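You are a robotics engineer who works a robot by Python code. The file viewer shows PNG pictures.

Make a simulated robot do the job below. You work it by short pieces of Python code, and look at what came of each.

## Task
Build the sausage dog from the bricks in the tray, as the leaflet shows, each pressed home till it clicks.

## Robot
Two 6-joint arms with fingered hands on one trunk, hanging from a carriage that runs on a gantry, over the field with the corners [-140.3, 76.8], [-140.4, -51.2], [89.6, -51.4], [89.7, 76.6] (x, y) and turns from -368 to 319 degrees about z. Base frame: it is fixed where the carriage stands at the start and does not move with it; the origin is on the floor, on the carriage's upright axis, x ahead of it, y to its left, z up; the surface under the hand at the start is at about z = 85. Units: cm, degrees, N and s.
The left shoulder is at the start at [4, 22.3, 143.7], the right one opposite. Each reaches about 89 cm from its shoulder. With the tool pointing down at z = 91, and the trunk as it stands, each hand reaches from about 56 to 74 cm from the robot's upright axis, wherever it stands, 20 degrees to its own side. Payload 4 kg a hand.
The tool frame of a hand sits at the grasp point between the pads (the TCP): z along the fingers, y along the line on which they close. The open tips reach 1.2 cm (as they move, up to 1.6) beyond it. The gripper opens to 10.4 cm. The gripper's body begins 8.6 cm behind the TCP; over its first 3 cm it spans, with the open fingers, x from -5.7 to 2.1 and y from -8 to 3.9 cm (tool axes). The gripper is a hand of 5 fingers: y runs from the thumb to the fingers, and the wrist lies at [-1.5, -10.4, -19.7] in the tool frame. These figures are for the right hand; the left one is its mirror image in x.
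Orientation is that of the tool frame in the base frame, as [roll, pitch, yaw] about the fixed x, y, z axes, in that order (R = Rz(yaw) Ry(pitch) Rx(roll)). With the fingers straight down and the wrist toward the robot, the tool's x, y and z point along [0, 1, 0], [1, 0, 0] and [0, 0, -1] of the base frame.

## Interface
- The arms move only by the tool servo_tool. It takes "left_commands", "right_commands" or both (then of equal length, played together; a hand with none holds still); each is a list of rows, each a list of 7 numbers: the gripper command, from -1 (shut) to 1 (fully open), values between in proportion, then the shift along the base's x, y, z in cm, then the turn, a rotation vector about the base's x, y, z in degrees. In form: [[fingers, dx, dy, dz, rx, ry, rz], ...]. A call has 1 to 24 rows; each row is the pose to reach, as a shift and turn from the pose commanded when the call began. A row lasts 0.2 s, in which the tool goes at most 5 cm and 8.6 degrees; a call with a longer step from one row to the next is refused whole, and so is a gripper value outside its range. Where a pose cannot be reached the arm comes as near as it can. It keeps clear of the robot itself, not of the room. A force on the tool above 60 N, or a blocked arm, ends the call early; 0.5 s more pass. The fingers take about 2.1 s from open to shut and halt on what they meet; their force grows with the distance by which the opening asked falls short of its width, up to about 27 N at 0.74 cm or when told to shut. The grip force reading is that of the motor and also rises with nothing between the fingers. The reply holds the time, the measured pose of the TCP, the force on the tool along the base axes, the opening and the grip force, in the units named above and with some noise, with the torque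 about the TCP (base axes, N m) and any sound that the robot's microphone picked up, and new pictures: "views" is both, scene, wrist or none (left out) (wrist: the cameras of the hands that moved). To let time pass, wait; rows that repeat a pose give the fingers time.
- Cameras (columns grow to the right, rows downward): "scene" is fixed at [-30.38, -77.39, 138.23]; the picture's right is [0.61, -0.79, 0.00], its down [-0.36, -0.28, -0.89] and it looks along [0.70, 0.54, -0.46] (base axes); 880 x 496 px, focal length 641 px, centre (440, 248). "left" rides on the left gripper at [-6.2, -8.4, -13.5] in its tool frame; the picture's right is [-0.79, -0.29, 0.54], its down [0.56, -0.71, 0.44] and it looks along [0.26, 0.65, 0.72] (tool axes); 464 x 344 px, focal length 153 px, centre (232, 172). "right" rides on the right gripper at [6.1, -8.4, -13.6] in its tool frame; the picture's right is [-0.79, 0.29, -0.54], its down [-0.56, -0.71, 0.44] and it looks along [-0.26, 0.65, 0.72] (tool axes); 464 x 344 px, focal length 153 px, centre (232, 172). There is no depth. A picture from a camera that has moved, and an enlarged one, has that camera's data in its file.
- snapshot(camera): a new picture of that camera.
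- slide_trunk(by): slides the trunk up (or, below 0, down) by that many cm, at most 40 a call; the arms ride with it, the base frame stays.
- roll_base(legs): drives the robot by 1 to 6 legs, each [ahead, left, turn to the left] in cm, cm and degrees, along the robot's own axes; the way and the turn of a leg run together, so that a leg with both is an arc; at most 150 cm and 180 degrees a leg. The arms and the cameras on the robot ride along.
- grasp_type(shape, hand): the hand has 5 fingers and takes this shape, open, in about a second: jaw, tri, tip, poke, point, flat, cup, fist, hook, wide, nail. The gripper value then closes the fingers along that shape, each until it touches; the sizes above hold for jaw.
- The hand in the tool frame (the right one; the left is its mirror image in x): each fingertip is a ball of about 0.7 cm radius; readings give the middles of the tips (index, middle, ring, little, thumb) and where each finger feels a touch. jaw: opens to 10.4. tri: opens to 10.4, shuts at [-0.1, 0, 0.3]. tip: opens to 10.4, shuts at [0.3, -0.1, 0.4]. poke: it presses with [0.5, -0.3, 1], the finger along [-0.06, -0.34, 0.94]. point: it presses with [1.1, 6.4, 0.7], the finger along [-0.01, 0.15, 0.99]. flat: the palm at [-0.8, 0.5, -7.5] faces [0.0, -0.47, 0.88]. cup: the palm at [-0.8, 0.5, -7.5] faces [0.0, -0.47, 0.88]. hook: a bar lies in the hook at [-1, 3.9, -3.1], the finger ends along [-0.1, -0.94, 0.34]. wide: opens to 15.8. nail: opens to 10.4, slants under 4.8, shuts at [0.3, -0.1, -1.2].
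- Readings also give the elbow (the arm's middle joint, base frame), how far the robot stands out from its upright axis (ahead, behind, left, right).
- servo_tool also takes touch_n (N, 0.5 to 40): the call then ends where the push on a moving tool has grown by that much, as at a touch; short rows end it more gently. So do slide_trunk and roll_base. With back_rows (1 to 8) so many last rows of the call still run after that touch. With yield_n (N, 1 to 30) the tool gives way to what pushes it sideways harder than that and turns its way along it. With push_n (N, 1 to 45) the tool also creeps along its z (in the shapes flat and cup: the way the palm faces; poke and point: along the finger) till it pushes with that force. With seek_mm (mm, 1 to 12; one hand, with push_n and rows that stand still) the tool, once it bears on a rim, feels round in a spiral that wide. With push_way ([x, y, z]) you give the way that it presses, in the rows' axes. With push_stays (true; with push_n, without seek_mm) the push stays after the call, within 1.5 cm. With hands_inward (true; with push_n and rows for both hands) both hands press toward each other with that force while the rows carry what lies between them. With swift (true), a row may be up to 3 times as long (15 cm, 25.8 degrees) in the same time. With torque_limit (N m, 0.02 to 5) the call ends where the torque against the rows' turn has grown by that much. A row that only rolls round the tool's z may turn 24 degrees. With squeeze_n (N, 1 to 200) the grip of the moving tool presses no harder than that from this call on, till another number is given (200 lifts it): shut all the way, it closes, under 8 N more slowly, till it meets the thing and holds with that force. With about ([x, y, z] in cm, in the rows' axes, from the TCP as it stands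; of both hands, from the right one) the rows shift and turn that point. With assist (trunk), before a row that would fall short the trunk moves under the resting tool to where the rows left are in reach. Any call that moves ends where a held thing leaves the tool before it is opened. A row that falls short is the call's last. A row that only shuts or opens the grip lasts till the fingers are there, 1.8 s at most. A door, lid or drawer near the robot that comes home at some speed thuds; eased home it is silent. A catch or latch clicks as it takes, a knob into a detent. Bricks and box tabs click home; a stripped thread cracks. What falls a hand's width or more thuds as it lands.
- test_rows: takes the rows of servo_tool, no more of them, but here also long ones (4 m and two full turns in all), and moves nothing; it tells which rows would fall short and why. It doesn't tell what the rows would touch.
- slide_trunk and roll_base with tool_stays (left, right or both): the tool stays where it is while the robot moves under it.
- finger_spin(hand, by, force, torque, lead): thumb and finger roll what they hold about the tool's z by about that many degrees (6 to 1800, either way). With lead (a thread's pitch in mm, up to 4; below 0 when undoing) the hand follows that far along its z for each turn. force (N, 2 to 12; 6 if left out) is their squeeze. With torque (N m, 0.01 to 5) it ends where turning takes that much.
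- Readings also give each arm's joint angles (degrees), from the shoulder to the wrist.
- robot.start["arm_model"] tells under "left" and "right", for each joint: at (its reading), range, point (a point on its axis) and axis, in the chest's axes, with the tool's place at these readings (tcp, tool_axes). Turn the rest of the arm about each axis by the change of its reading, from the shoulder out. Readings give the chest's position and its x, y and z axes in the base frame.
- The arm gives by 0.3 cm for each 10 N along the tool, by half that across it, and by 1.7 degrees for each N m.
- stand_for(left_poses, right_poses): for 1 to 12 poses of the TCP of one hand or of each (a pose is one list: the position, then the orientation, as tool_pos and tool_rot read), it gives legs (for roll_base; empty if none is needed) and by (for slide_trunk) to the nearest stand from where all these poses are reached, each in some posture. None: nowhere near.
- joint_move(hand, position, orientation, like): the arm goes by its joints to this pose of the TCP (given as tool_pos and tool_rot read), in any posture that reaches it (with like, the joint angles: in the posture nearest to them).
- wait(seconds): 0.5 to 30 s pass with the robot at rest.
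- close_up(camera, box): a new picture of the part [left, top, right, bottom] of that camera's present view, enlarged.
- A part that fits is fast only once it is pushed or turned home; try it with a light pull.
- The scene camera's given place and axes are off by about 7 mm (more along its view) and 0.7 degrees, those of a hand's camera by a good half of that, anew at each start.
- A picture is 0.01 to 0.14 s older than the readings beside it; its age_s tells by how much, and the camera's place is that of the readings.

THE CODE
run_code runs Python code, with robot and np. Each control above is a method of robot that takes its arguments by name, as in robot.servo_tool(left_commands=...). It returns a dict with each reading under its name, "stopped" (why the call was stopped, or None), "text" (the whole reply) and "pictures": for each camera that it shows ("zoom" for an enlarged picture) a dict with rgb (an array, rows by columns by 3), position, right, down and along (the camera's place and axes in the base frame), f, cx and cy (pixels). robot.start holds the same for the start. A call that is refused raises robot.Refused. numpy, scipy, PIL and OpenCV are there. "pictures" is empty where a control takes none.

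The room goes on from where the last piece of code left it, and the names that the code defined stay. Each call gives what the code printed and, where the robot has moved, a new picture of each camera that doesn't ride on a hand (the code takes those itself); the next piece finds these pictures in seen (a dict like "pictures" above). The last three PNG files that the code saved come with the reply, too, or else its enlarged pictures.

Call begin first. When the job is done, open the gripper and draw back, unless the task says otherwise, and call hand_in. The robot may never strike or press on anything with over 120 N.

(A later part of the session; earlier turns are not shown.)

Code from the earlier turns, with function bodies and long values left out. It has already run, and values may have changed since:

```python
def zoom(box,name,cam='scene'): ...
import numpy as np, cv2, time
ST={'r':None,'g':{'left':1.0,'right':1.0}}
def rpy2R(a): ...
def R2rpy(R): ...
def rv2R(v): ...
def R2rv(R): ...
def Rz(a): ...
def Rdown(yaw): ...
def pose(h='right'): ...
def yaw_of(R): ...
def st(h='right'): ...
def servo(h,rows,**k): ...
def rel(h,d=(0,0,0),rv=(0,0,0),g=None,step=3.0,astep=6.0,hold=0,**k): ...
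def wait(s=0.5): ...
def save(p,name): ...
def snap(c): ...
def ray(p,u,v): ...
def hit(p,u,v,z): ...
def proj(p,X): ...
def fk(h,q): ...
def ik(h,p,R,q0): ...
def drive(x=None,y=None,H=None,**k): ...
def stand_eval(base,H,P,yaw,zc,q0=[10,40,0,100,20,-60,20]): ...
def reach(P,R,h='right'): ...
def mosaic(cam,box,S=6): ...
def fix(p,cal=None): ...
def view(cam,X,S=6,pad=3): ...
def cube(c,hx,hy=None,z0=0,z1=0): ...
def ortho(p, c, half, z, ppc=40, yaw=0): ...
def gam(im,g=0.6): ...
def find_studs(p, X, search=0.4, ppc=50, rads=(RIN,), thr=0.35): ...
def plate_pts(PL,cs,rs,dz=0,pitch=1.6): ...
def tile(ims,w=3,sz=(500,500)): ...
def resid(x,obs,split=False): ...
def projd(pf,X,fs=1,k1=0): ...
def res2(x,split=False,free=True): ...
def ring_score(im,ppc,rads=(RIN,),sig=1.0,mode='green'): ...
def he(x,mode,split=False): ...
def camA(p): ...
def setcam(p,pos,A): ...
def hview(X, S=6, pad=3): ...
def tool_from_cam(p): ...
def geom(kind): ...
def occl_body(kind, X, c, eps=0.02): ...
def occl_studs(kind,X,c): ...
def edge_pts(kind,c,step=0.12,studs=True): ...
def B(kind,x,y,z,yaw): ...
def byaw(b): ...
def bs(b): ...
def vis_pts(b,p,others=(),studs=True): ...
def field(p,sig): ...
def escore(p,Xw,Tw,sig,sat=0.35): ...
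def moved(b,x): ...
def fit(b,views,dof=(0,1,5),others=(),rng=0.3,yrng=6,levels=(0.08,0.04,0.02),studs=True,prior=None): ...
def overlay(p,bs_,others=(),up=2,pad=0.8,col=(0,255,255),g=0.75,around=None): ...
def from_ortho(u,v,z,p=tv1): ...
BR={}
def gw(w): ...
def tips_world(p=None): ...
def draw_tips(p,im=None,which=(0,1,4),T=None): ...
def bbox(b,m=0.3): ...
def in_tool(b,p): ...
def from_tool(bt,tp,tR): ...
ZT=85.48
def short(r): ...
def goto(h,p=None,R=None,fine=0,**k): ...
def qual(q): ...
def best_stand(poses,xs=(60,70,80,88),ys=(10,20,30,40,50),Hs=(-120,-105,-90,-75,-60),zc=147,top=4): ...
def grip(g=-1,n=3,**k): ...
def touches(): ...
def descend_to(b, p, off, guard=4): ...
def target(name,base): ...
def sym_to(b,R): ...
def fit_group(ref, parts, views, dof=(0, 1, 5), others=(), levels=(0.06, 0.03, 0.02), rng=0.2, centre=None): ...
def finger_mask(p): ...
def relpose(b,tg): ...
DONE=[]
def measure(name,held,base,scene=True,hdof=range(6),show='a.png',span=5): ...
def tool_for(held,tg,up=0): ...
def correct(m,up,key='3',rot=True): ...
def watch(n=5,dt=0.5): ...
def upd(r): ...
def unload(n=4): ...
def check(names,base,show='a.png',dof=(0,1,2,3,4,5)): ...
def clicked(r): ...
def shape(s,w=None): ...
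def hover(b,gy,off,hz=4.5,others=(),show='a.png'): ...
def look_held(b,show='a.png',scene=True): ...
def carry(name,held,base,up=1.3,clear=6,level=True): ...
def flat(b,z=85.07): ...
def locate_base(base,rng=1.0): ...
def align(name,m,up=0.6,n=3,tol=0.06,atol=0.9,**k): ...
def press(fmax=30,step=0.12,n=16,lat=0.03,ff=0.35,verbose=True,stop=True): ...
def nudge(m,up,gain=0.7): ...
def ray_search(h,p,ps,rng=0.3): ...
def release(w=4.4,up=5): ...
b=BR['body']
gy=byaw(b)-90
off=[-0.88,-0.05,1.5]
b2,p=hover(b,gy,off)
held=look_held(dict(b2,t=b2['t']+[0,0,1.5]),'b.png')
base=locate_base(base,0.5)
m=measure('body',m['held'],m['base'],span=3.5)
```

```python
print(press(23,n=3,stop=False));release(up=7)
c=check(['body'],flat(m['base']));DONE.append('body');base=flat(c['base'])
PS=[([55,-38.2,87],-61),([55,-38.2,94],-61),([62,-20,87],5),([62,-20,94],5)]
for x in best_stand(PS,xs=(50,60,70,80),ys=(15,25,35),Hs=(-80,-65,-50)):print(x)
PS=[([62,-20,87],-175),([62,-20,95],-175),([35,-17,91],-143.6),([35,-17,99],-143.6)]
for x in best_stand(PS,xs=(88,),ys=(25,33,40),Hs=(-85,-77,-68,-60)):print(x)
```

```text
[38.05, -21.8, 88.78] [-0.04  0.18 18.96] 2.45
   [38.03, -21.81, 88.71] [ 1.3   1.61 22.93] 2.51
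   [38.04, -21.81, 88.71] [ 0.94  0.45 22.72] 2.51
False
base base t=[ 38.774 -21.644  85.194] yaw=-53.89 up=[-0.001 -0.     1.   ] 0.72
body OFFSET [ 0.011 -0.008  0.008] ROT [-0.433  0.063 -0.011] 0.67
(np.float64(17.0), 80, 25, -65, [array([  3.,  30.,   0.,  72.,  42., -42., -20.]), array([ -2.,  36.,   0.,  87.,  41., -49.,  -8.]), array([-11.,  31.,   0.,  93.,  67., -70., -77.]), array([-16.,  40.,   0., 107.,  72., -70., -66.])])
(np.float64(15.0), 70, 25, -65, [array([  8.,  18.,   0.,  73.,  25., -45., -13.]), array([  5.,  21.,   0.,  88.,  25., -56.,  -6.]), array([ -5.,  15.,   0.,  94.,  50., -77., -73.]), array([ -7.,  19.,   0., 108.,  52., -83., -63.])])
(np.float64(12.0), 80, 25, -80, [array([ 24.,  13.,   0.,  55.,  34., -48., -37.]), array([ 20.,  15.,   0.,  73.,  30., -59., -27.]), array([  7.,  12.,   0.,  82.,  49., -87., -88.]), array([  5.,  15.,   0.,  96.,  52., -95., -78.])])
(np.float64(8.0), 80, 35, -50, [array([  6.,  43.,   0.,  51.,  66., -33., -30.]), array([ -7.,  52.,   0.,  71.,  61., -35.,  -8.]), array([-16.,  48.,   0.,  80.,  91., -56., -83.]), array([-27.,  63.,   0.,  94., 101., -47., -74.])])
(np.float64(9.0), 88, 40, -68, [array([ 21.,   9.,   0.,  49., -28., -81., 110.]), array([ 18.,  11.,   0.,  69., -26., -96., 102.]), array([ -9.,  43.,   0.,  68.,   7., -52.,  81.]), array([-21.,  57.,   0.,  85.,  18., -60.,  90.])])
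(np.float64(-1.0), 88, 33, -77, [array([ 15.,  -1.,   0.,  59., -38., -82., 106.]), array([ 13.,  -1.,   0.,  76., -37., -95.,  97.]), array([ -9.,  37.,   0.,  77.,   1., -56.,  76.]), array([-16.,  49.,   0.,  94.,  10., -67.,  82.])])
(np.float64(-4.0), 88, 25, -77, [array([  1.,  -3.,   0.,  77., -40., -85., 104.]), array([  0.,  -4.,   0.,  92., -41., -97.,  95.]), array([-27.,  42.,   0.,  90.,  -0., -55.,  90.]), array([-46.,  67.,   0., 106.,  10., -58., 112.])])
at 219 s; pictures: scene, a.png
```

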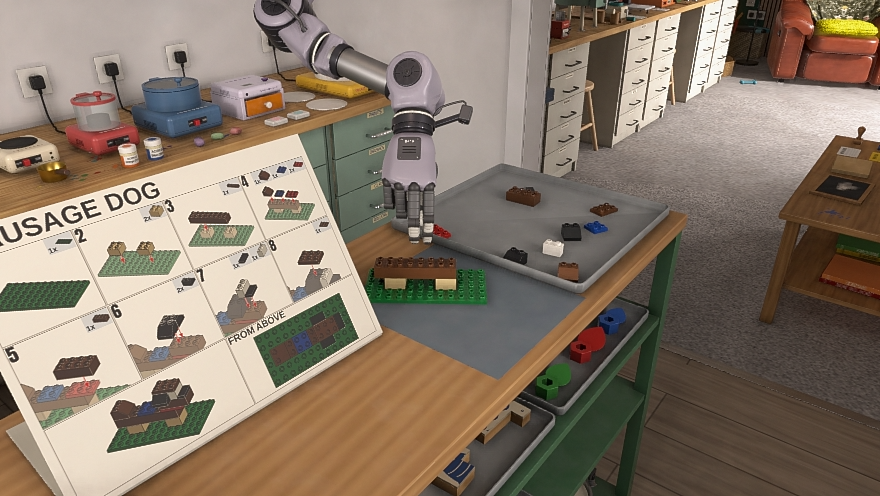

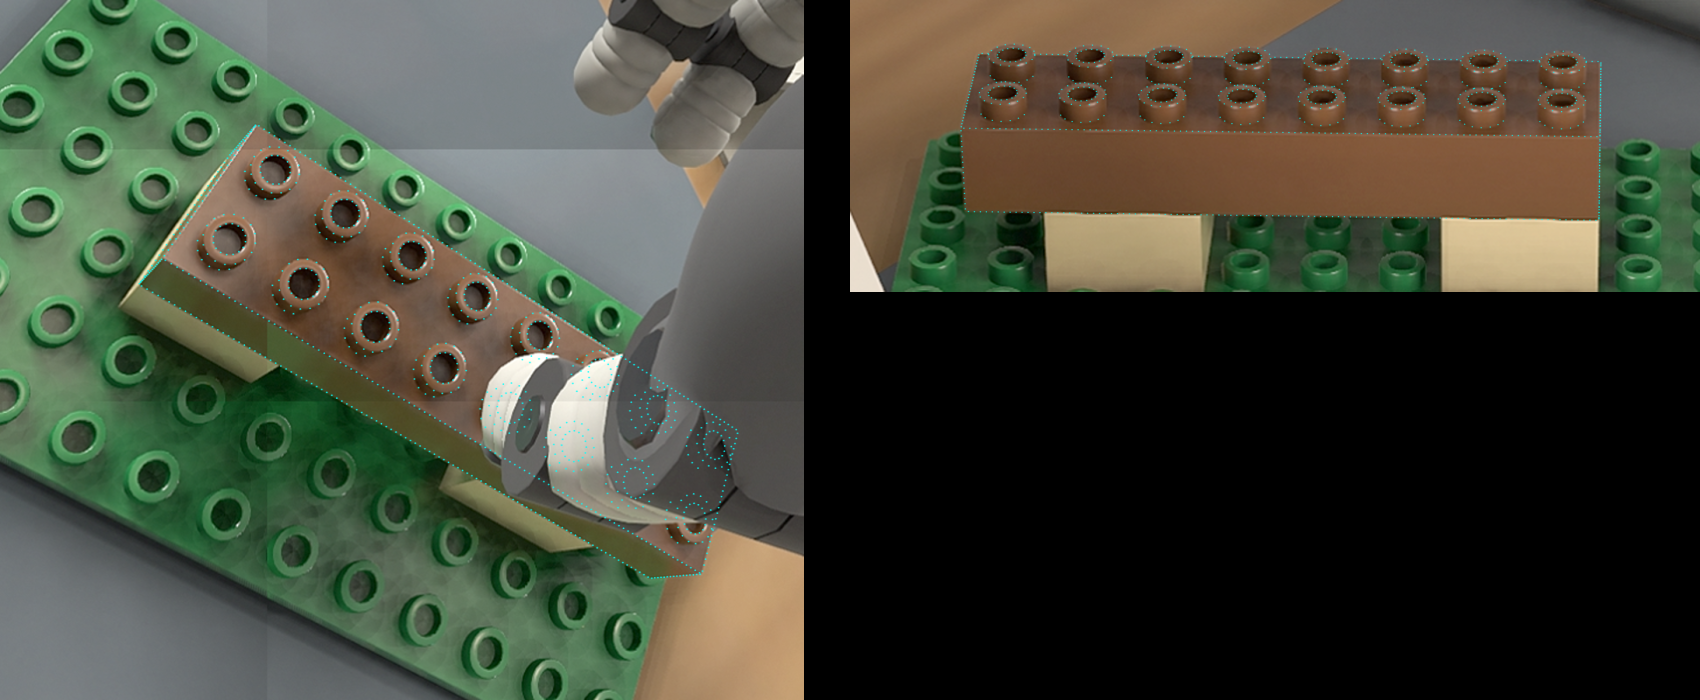

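```python
src=r'''
def unload(n=4,to=2.5):
    u=np.array(ST['r']['chest position'][:2])+Rz(ST['r']['robot x, y, heading'][2])[:2,:2]@[4,-22.3]-pose()[0][:2];u/=np.linalg.norm(u)
    for i in range(n):
        F=np.array(ST['r'].get('right_mean force',ST['r']['right_ft_force']))
        if F[2]<to+1.5:break
        dz=min(0.3,(F[2]-to)*0.03);dl=F[:2]*0.03-u*0.4*dz
        rel('right',[dl[0],dl[1],dz],hold=3)
'''
open('lib2.py','a').write(src);exec(src)
r=goto('right',[46,-22,100]);r=goto('right',[62,-22,100],Rdown(-90));shape('tip',4.1)
r=drive(80,25,-66);st()
b=BR['tail'];gy=byaw(b)+90;off=[-0.45,-0.05,1.85]
b2,p=hover(b,gy,off,hz=6);st();print(ST['r']['right_fingertips'])
p=hview(cube(b['t'],6,6,0,2));ps=view('scene',cube(b['t'],6,6,0,2))
save(tile([gam(ortho(p,b['t'],6,87.3,ppc=50)),gam(ortho(ps,b['t'],6,87.3,ppc=50)),gam(ps['rgb'])],3,(600,600)),'b.png')
```

```text
right p [ 56.29 -37.83 100.15] yaw -88.0 z [ 0.004 -0.003 -1.   ] F [0.0, -0.4, 0.0] w 4.13 gf 0.1 q [-1.8, 31.3, 0.0, 99.1, 13.8, -62.8, 30.1] base [80.46, 25.52, -66.2] chest 146.87
sl t=[ 54.55  -38.471  85.716] yaw=-151.44 up=[0. 0. 1.] 0.59 | in tool sl t=[-0.451 -0.085  5.912] yaw=-179.33 up=[-0.002 -0.    -1.   ]
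right p [ 54.92 -38.34  91.62] yaw -60.9 z [-0.002 -0.001 -1.   ] F [-0.26, 0.31, -0.37] w 4.13 gf 0.1 q [1.7, 32.9, 0.0, 80.6, 41.5, -47.6, -14.1] base [80.43, 25.47, -66.2] chest 146.87
[[0.79, 2.7, 0.51], [-1.02, -0.42, -4.71], [-2.64, -0.74, -5.52], [-4.23, -0.99, -6.18], [0.0, -2.85, 0.3]]
at 231 s; pictures: scene, a.png, b.png
```

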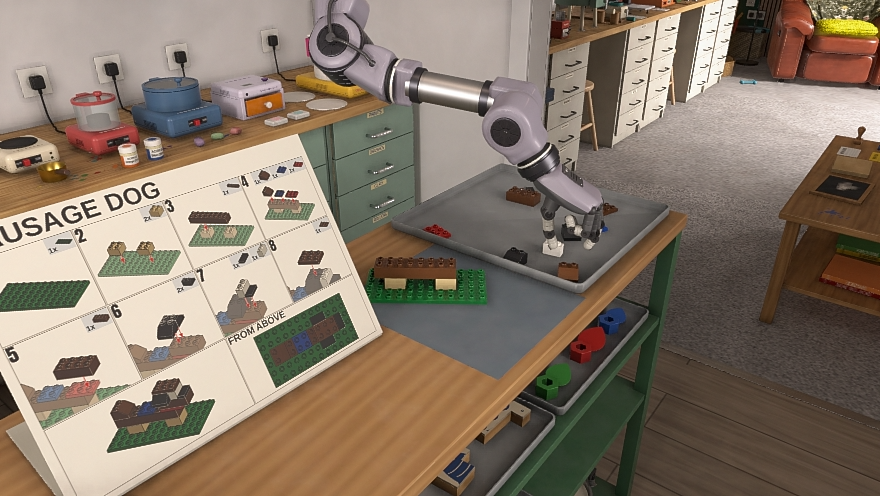

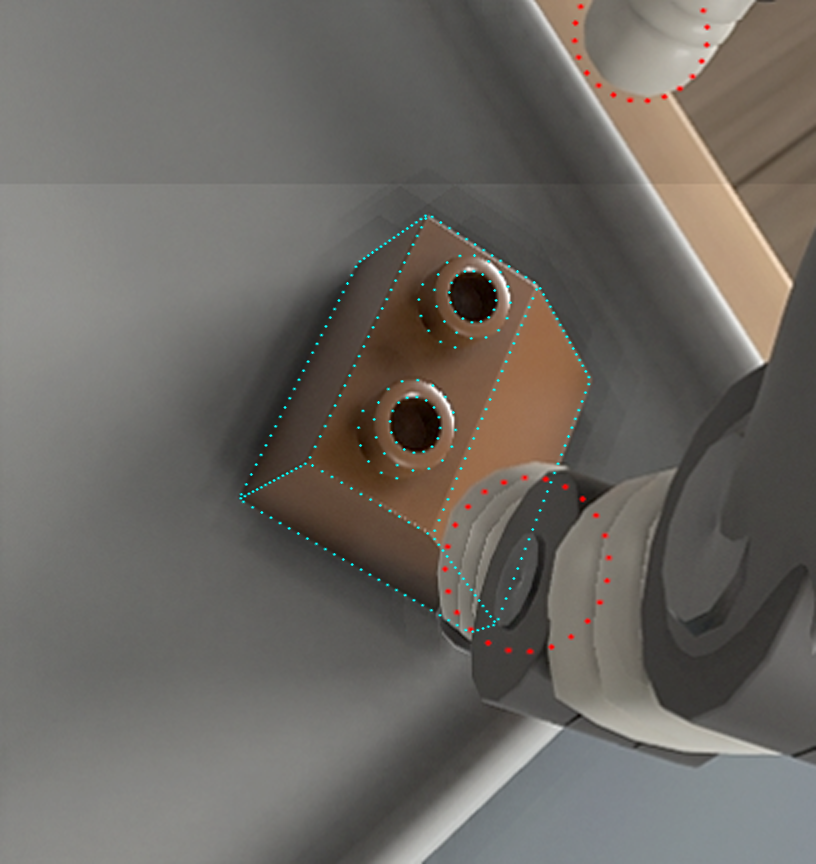

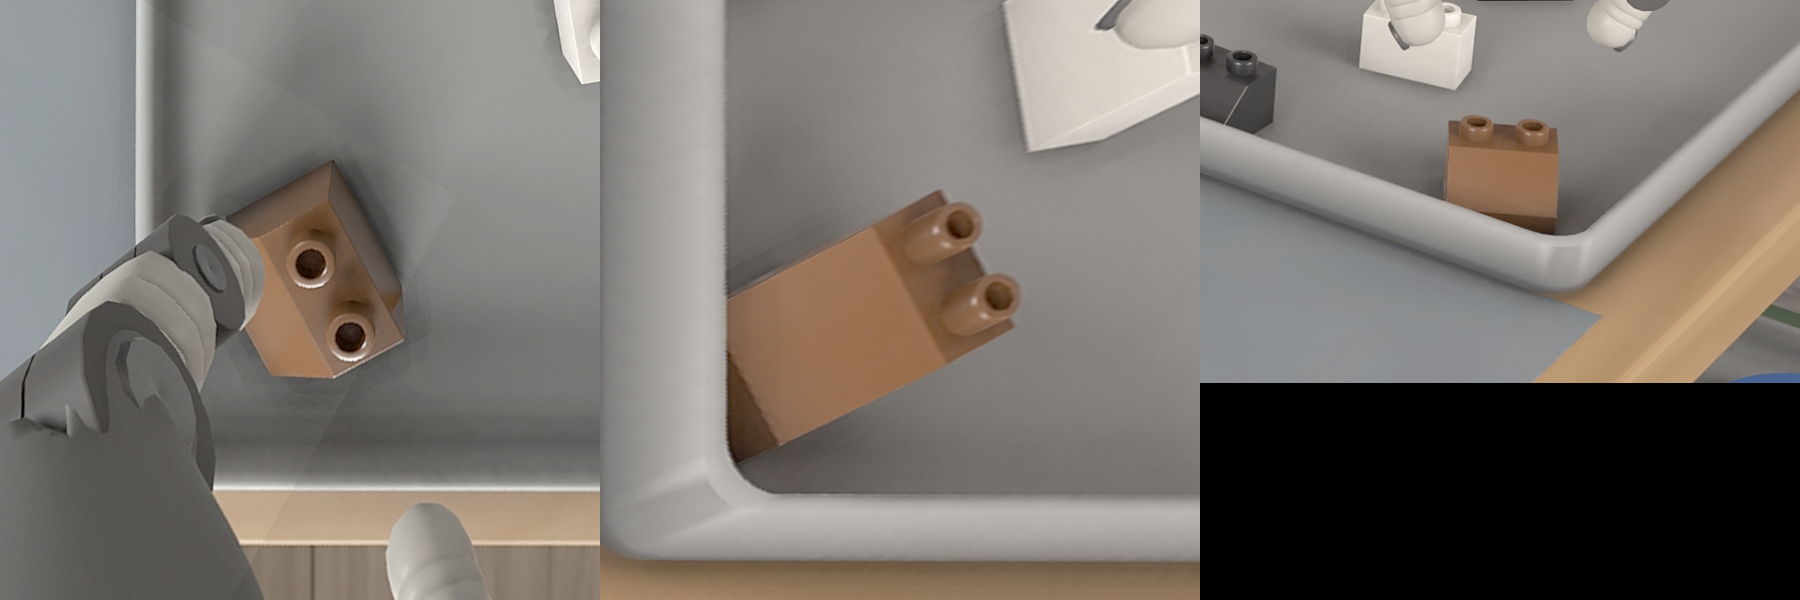

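```python
p['mask']=finger_mask(p)
b2=fit(dict(b2,t=np.r_[b2['t'][:2],85.55]),[p,ps],dof=(0,1,2,5));print(bs(b2),b2['score'])
r=descend_to(b2,p,off);st();r=grip(-1,squeeze_n=12);st()
rel('right',[0,0,3],step=0.7);wait()
held=look_held(dict(b2,t=b2['t']+[0,0,3]),'b.png')
```

```text
sl t=[ 54.536 -38.54   85.573] yaw=-151.50 up=[0. 0. 1.] 0.5490258202667959
right p [ 54.98 -38.42  87.16] yaw -60.9 z [-0.002 -0.001 -1.   ] F [0.1, 0.4, 0.0] w 4.13 gf 0.1 q [5.2, 29.3, 0.0, 70.7, 42.8, -43.1, -21.5] base [80.43, 25.47, -66.2] chest 146.87
right p [ 54.98 -38.42  87.17] yaw -60.9 z [-0.002 -0.001 -1.   ] F [0.0, 0.08, 0.21] w 2.8 gf 11.7 q [5.2, 29.3, 0.0, 70.7, 42.8, -43.1, -21.5] base [80.43, 25.47, -66.2] chest 146.87
held sl t=[-0.489 -0.043  1.672] yaw=176.84 up=[ 0.002 -0.007 -1.   ] 0.59 world sl t=[ 54.46  -38.594  88.595] yaw=-147.63 up=[0.    0.008 1.   ]
2.8 [[0.76, 1.88, 0.38], [-1.04, -0.3, -5.82], [-2.71, -0.55, -6.62], [-4.36, -0.77, -7.02], [-0.13, -2.09, 0.29]] ['right_touch: [[0.64, 1.52, 0.33], -, -, -, [0.02, -1.59, 0.31]]']
at 237 s; pictures: scene, b.png
```

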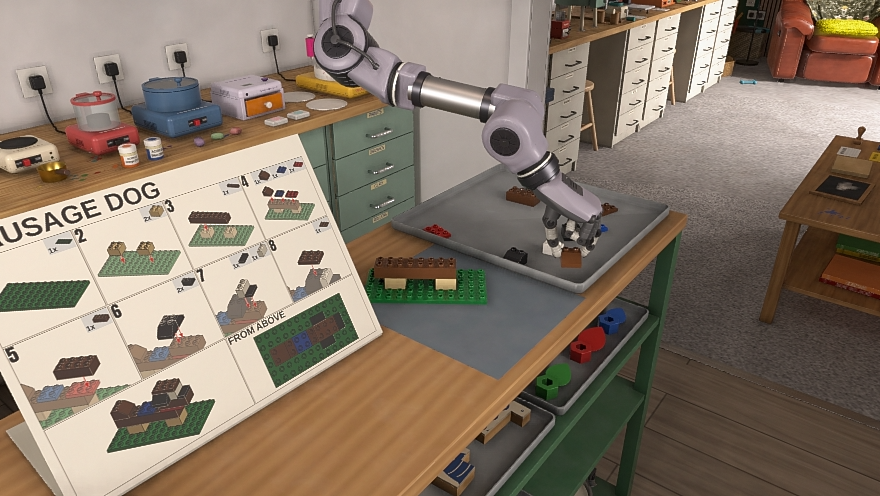

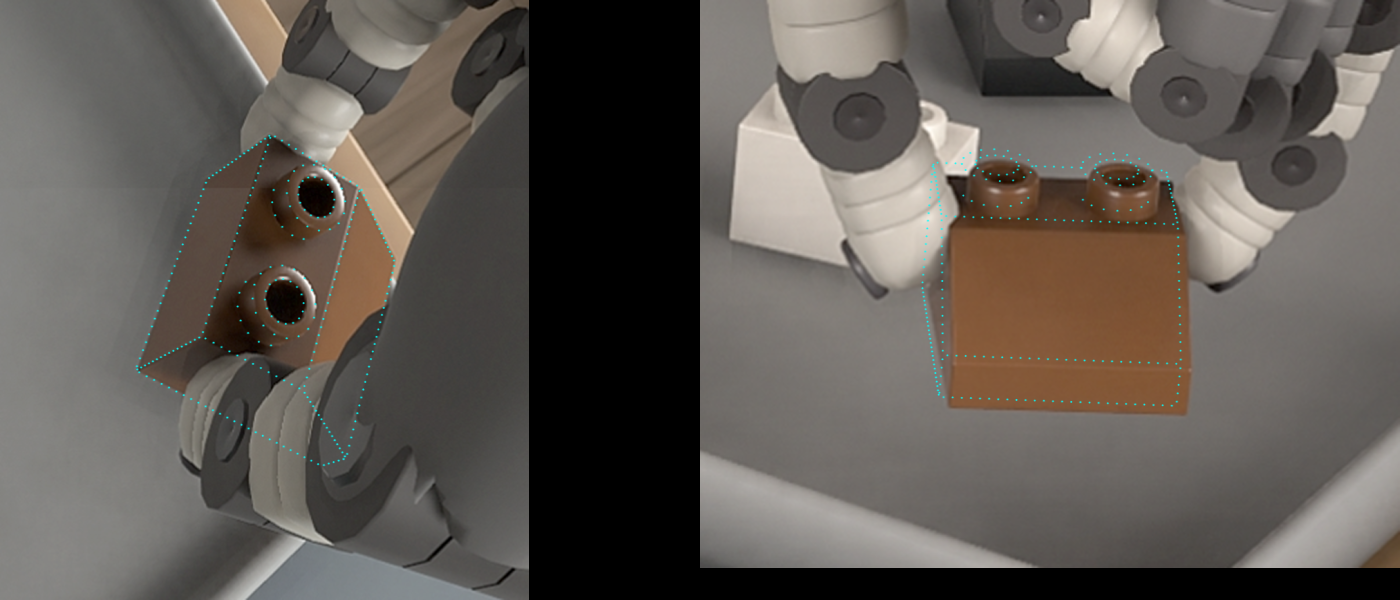

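```python
src=r'''
def set_down(held,xy,yaw,w=4.4,clear=96):
    R=Rdown(yaw);P=np.array([xy[0],xy[1],ZT])-R@held['t'];print(reach(P,R))
    p0=pose()[0];goto('right',[p0[0],p0[1],max(clear,p0[2])]);goto('right',[P[0],P[1],clear],R);goto('right',P+[0,0,0.7],R,fine=1,step=2)
    rel('right',[0,0,-1.1],step=0.1,touch_n=1.5);r=wait();st();b=from_tool(held,*pose())
    grip(gw(w));rel('right',[0,0,6],step=1);wait()
    b=flat(b,ZT);p=hview(bbox(b,1.5));p['mask']=finger_mask(p);b=fit(b,[p],rng=0.4);print(bs(b),'%.2f'%b['score']);save(overlay(p,b,pad=3),'a.png');return b
'''
open('lib2.py','a').write(src);exec(src)
print(reach([61,-19,96],Rdown(12)),reach([61,-19,87],Rdown(12)))
BR['tail']=set_down(held,[61,-19],12)
```

```text
(array([-16.,  44.,   0., 109.,  77., -74., -70.]), 0.0, 35, array([ 38.,   6., 122.]), array([ 51., -23., 116.])) (array([-10.,  31.,   0.,  92.,  68., -76., -85.]), 0.0, 39, array([ 45.,   7., 117.]), array([ 51., -23., 107.]))
(array([-11.,  32.,   0.,  93.,  69., -75., -84.]), 0.0, 40, array([ 44.,   7., 118.]), array([ 51., -22., 107.]))
STOPPED: stopped in row 9 (right hand): the force on the tool changed by as much as was asked; the commanded pose now lies on the row's line, as far along as the tool got
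right p [ 61.13 -18.79  87.23] yaw 12.0 z [ 0.001  0.004 -1.   ] F [-0.3, 0.4, 0.48] w 2.9 gf 12.1 q [-10.5, 31.8, 0.0, 93.0, 68.9, -75.7, -83.8] base [80.43, 25.47, -66.2] chest 146.87
sl t=[ 61.174 -19.139  85.48 ] yaw=-74.84 up=[0. 0. 1.] 0.60
at 251 s; pictures: scene, a.png
```

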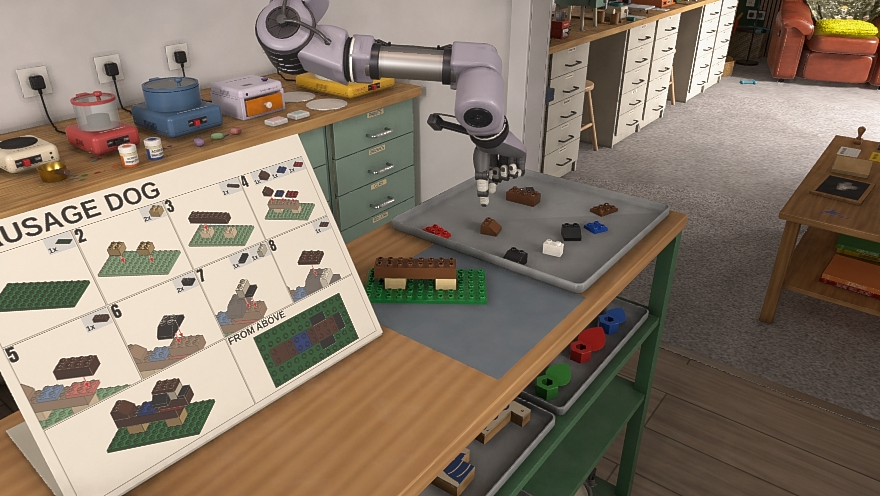

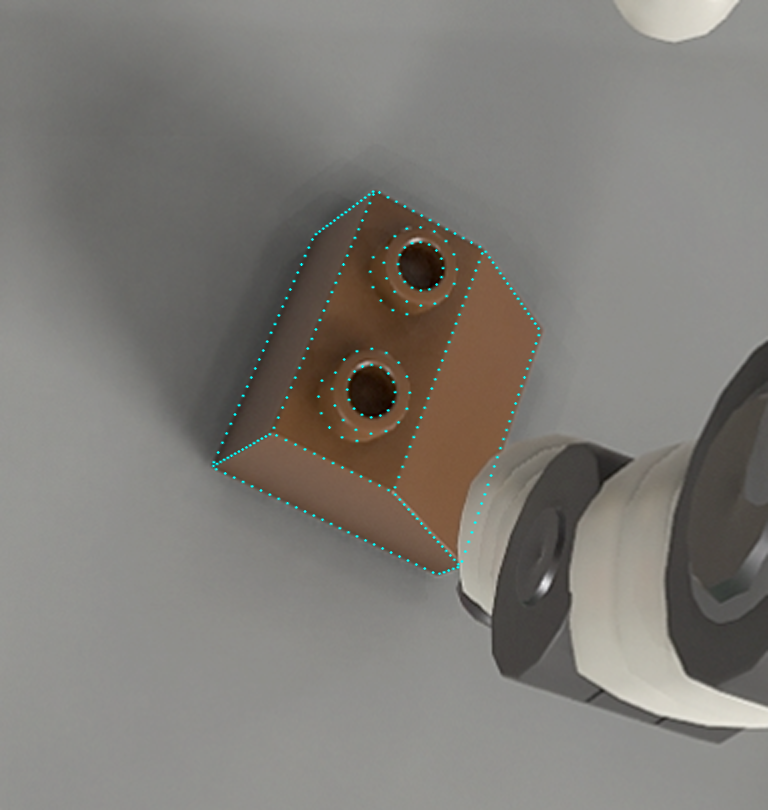

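```python
r=goto('right',[61,-20,99]);r=goto('right',[58,-24,99],Rdown(-80));shape('tri',4.3)
r=drive(88,40,-68);st()
b=BR['tail'];gy=byaw(b)-90;off=[0.02,-0.05,1.33]
r=goto('right',[61,-19,97],Rdown(-125))
b2,p=hover(b,gy,off);st()
```

```text
right p [63.75 -8.8  99.2 ] yaw -82.1 z [-0.007 -0.001 -1.   ] F [-0.3, 0.3, 0.1] w 4.27 gf 0.1 q [-26.4, 31.4, 0.0, 120.6, 7.2, -59.0, 35.2] base [87.62, 40.24, -67.8] chest 146.96
sl t=[ 61.138 -19.127  85.449] yaw=-74.91 up=[0. 0. 1.] 0.69 | in tool sl t=[0.22  0.055 4.425] yaw=0.01 up=[-0.005 -0.002 -1.   ]
right p [ 61.   -19.01  89.8 ] yaw -164.9 z [ 0.001  0.004 -1.   ] F [-0.24, -0.07, 0.14] w 4.27 gf 0.1 q [12.4, 10.3, 0.0, 67.0, -26.9, -83.8, 98.4] base [87.64, 40.28, -67.8] chest 146.96
at 266 s; pictures: scene, a.png
```

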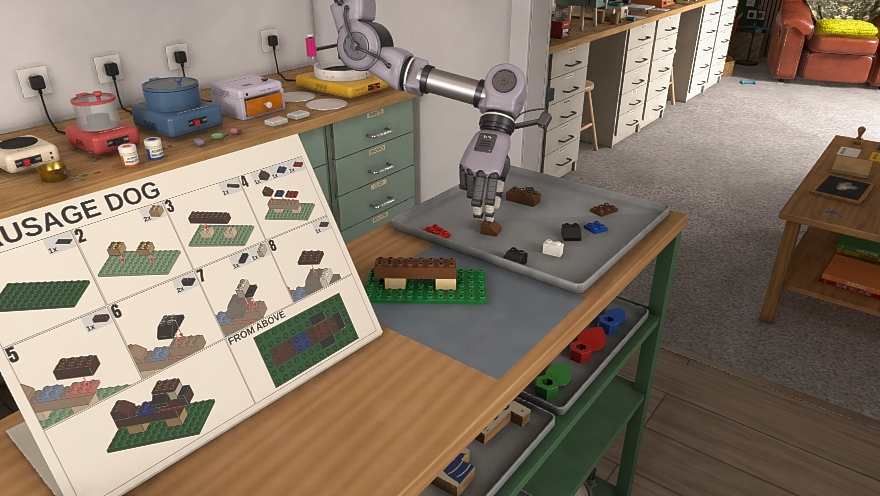

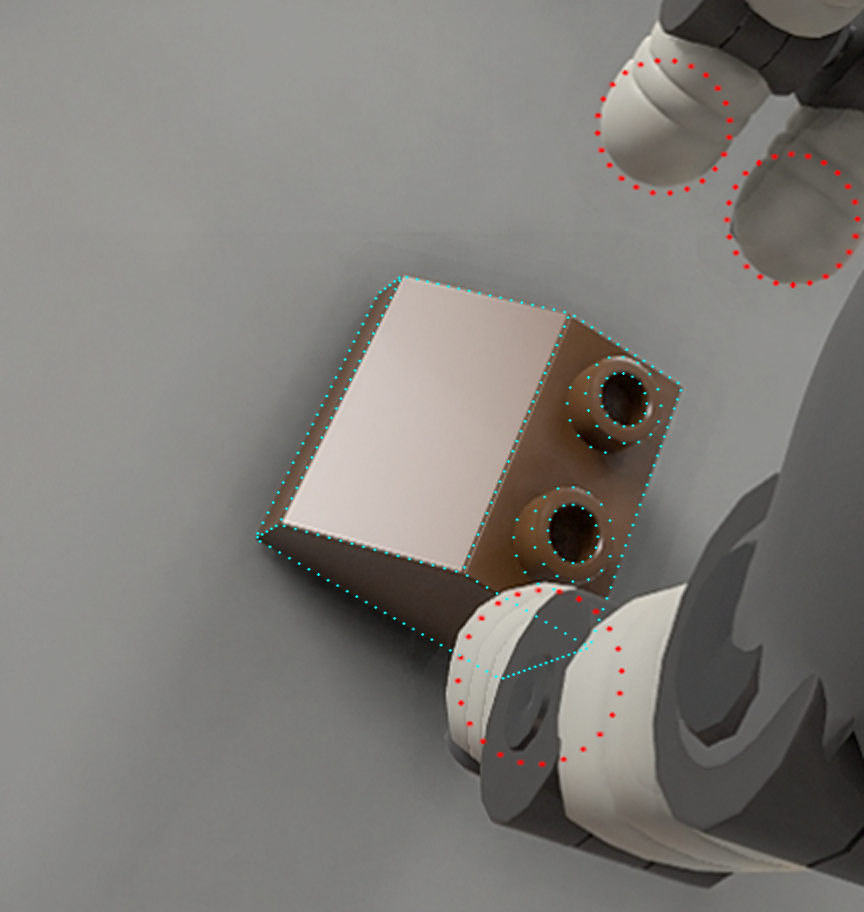

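```python
src=r'''
def descend2(b,p,off,guard=3,others=()):
    descend_to(b,p,[off[0],off[1],off[2]+0.5],guard);wait()
    p=hview(bbox(b,1));p['mask']=finger_mask(p);b=fit(flat(b,ZT),[p],rng=0.2,yrng=0,others=others);print('low',bs(in_tool(b,p)),'%.2f'%b['score'])
    tp,tR=tool_from_cam(p);d=b['t']-(tp+tR@np.array(off,float));rel('right',[d[0]*.8,d[1]*.8,d[2]],step=0.12,touch_n=guard);wait();st()
    return b
'''
open('lib2.py','a').write(src);exec(src)
b2=descend2(b2,p,off);r=grip(-1,squeeze_n=18);st()
rel('right',[0,0,1.5],step=0.7);wait()
held=look_held(dict(b2,t=b2['t']+[0,0,1.5]),'b.png')
base=locate_base(base,0.5)
carry('tail',held,base,clear=4)
m=measure('tail',held,base,span=4)
```

```text
low sl t=[-0.155 -0.007  1.95 ] yaw=-0.23 up=[ 0.005  0.001 -1.   ] 0.63
right p [ 61.01 -19.13  86.88] yaw -164.8 z [-0.    -0.006 -1.   ] F [0.23, -0.04, 0.27] w 4.27 gf 0.0 q [13.8, 9.6, 0.0, 59.0, -28.4, -77.6, 102.0] base [87.64, 40.28, -67.8] chest 146.96
right p [ 61.01 -19.12  86.88] yaw -164.8 z [-0.    -0.006 -1.   ] F [-0.09, 0.02, 0.3] w 2.63 gf 17.8 q [13.8, 9.6, 0.0, 59.0, -28.4, -77.6, 102.0] base [87.64, 40.28, -67.8] chest 146.96
held sl t=[-0.111  0.011  1.618] yaw=0.78 up=[-0.006  0.032 -0.999] 0.60 world sl t=[ 61.148 -18.945  86.67 ] yaw=-75.57 up=[-0.032  0.002  0.999]
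2.63 [[0.7, 1.97, 0.35], [-1.09, 1.88, 0.35], [-2.74, -0.51, -6.58], [-4.23, -0.77, -7.01], [-0.16, -2.19, 0.29]] ['right_touch: [[0.77, 1.5, 0.36], [-0.95, 1.53, 0.43], -, -, [-0.11, -1.62, 0.34]]']
scene base base t=[ 38.751 -21.59   85.07 ] yaw=-54.01 up=[0. 0. 1.] 0.67
to [ 35.113 -16.471  92.466] -143.23220540361507 (array([-14.,  45.,   0.,  74.,   5., -55.,  86.]), 0.0, 52, array([ 45.,  21., 123.]), array([ 43.,  -9., 112.]))
hand cam: base base t=[ 38.797 -21.541  85.135] yaw=-53.86 up=[-0.    -0.001  1.   ] 0.69 
   held in tool sl t=[-0.023 -0.072  1.361] yaw=0.90 up=[ 0.008  0.014 -1.   ] 0.68 
   OFFSET [-0.015  0.123  1.548] ROT [-1.261  0.968 -0.195]
   both cams OFFSET [0.035 0.227 1.722] ROT [-1.211  1.478 -0.396] 0.56
at 280 s; pictures: scene, b.png, a.png
```

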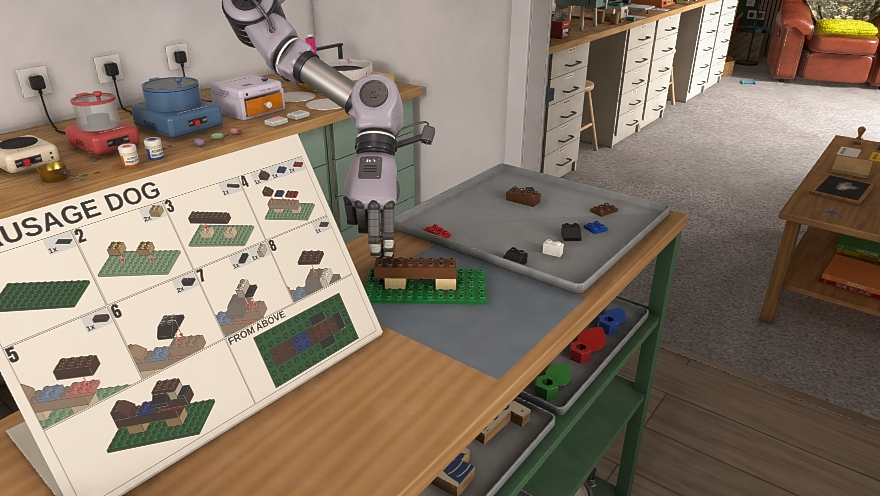

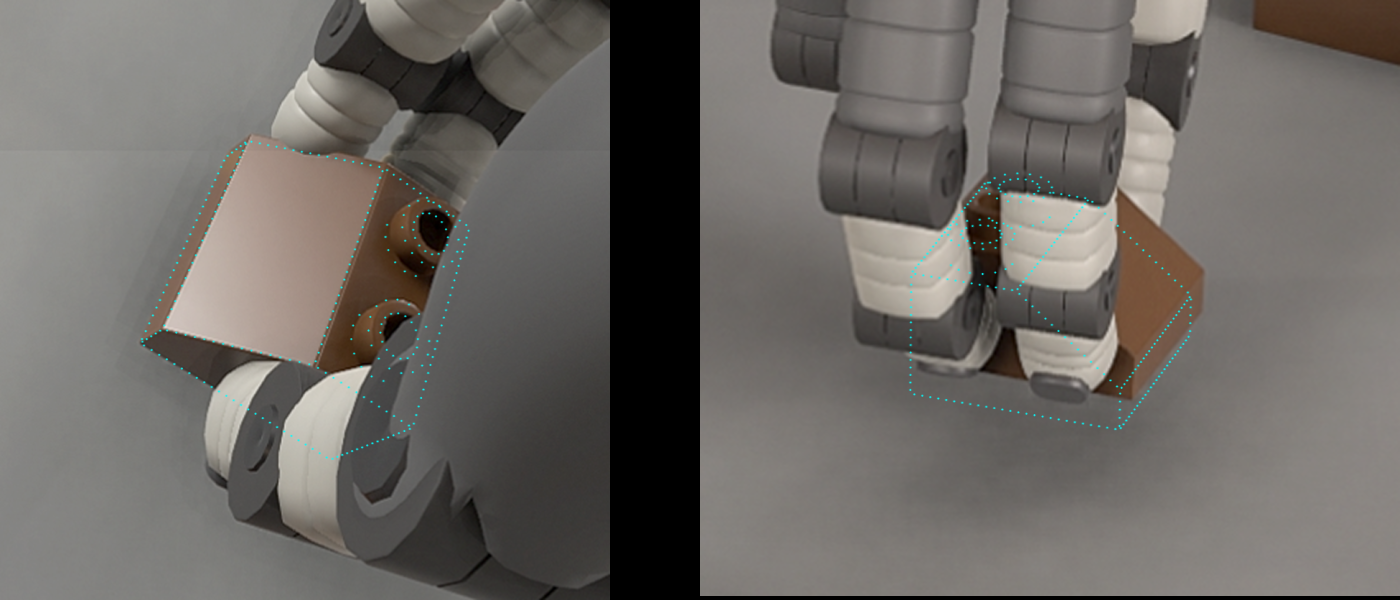

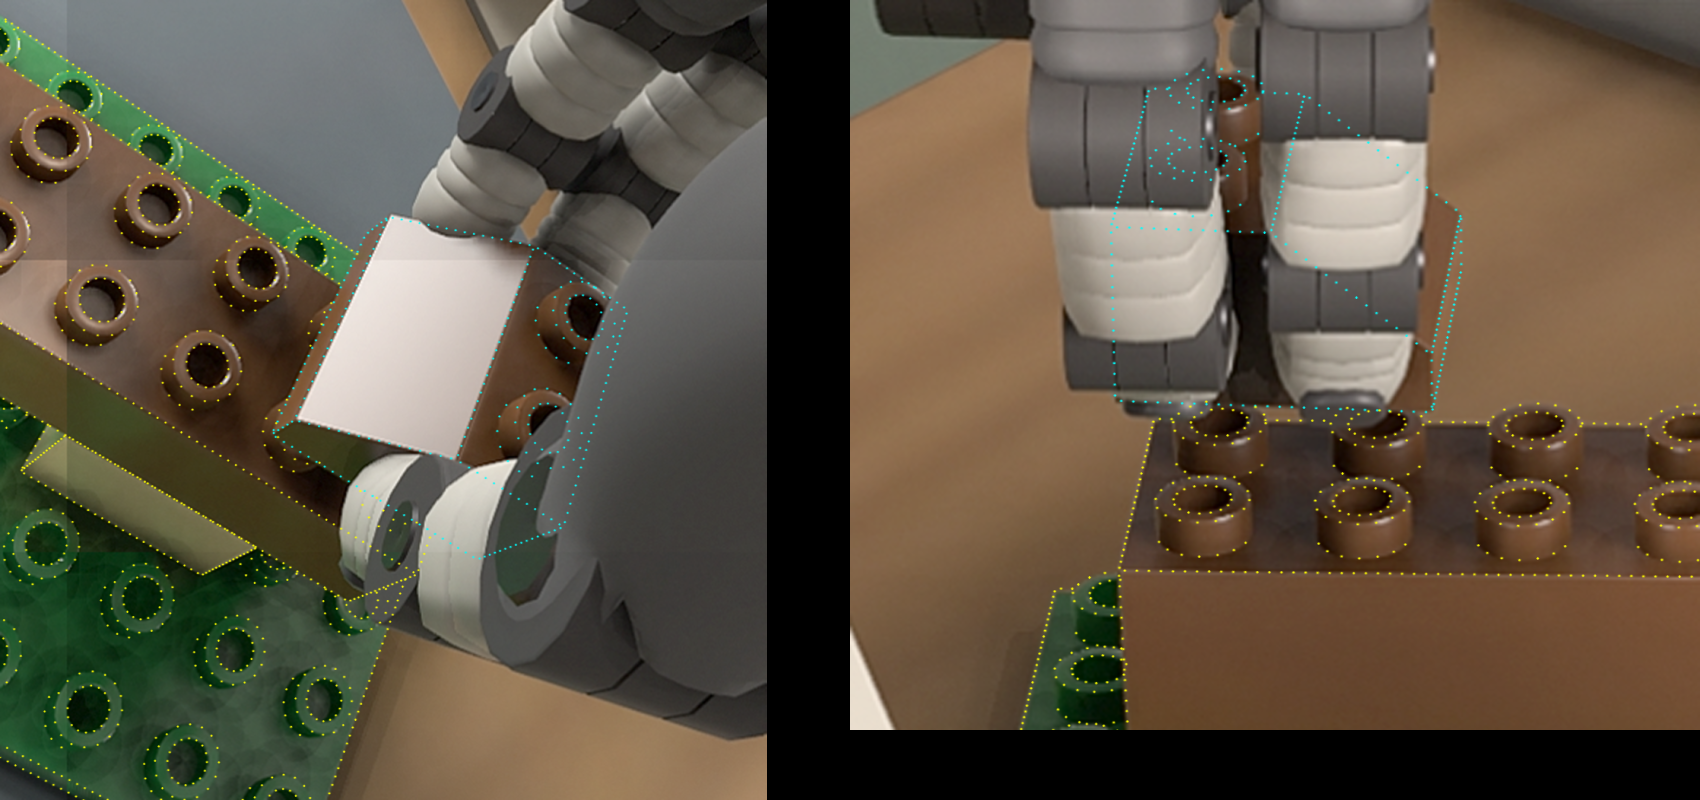

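```python
nudge(m,0.6,0.85);wait();m=measure('tail',m['held'],m['base'],span=4)
```

```text
hand cam: base base t=[ 38.827 -21.558  85.124] yaw=-53.86 up=[-0.    -0.001  1.   ] 0.70 
   held in tool sl t=[-0.021 -0.07   1.361] yaw=0.74 up=[ 0.004  0.014 -1.   ] 0.70 
   OFFSET [ 0.068 -0.106  0.416] ROT [ 0.006 -0.954  0.391]
   both cams OFFSET [ 0.112 -0.005  0.598] ROT [-0.191 -0.122 -0.006] 0.61
at 281 s; pictures: scene, a.png
```

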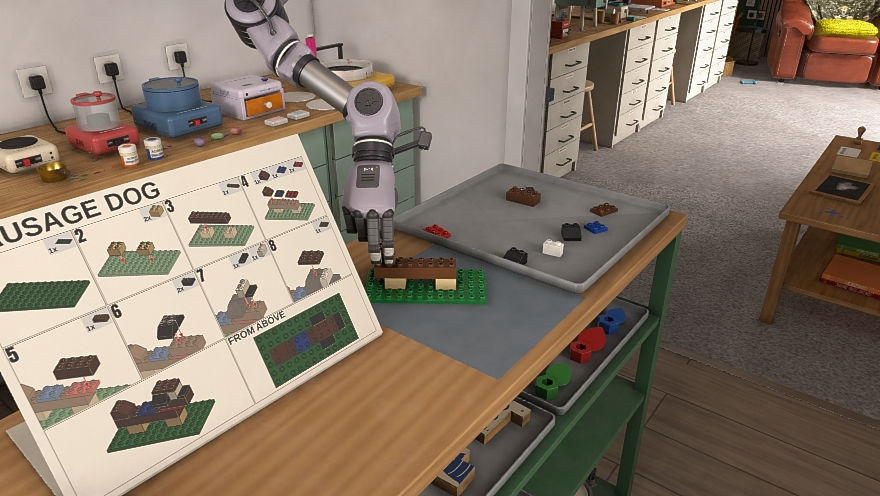

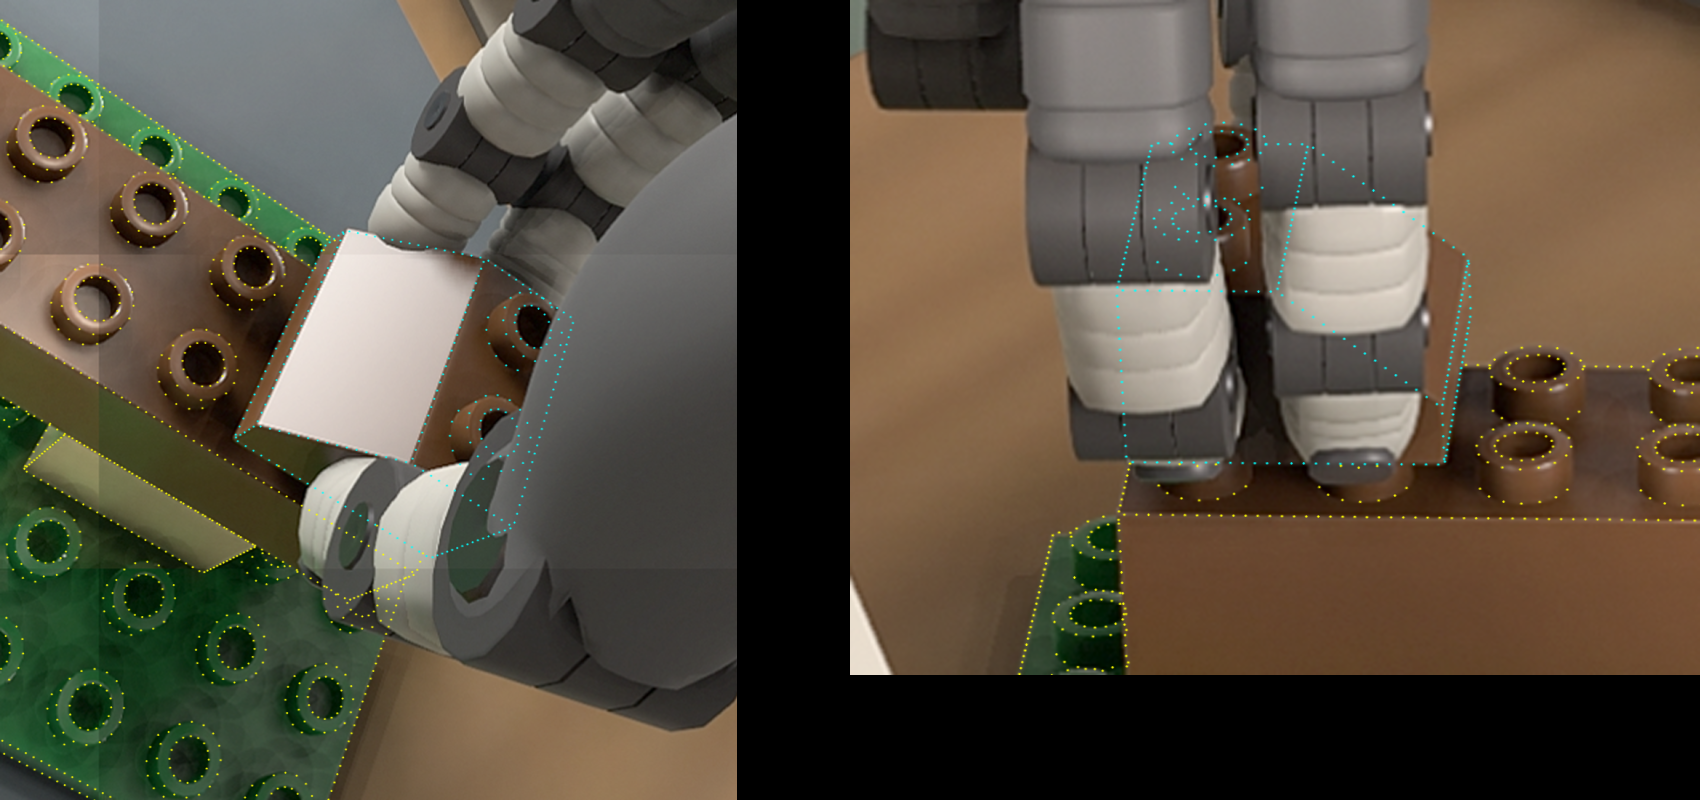

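```python
src=r'''
def settle(name,m,tol=0.065,n=4,up=0.5,**k):
    for i in range(n):
        if np.abs(m['d3'][:2]).max()<tol and np.abs(m['rv3']).max()<1.2 and m['d3'][2]<0.7:return m,True
        nudge(m,up,0.65);wait();m=measure(name,m['held'],m['base'],show=None,**k)
    return m,bool(np.abs(m['d3'][:2]).max()<tol+0.02 and np.abs(m['rv3']).max()<1.5)
'''
open('lib2.py','a').write(src);exec(src)
m,ok=settle('tail',m,span=4)
if ok: got=press(17,step=0.12,n=16);print(got,touches())
m=measure('tail',m['held'],m['base'],span=4)
```

```text
hand cam: base base t=[ 38.858 -21.547  85.15 ] yaw=-53.87 up=[ 0.    -0.002  1.   ] 0.71 
   held in tool sl t=[-0.017 -0.077  1.345] yaw=0.78 up=[ 0.005  0.014 -1.   ] 0.71 
   OFFSET [ 0.022 -0.049  0.432] ROT [-0.043 -0.951  0.376]
   both cams OFFSET [0.062 0.047 0.597] ROT [-0.103 -0.26  -0.141] 0.62
   [34.99, -16.38, 91.19] [-0.37 -0.35  1.04] 2.6
   [34.99, -16.39, 91.18] [0.3  0.47 2.27] 2.6
   [34.96, -16.35, 91.17] [-0.24 -0.22  4.38] 2.62
   [34.96, -16.36, 91.14] [-0.12  0.95  6.32] 2.62
   [34.88, -16.51, 91.15] [-1.22  1.1   8.42] 2.63
   [34.87, -16.5, 91.13] [-0.5   0.46  9.9 ] 2.63
   [34.9, -16.51, 91.12] [-0.44  0.77 11.33] 2.62
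   [34.9, -16.52, 91.1] [-0.29  0.47 14.15] 2.63
   [34.92, -16.43, 91.02] [ 1.02  1.36 15.81] 2.63
   [35.02, -16.46, 90.96] [-0.07  1.09 18.63] 2.69
False ['right_touch: [[0.7, 1.5, 0.27], [-1.0, 1.37, 0.29], -, -, [-0.1, -1.68, 0.33]]']
hand cam: base base t=[ 38.859 -21.545  85.078] yaw=-53.96 up=[ 0.    -0.002  1.   ] 0.71 
   held in tool sl t=[-0.034 -0.109  1.108] yaw=0.68 up=[ 0.019  0.007 -1.   ] 0.72 
   OFFSET [0.02  0.035 0.305] ROT [-0.891 -0.163  0.652]
   both cams OFFSET [0.058 0.118 0.424] ROT [-0.458 -0.011  0.403] 0.62
at 292 s; pictures: scene, a.png
```

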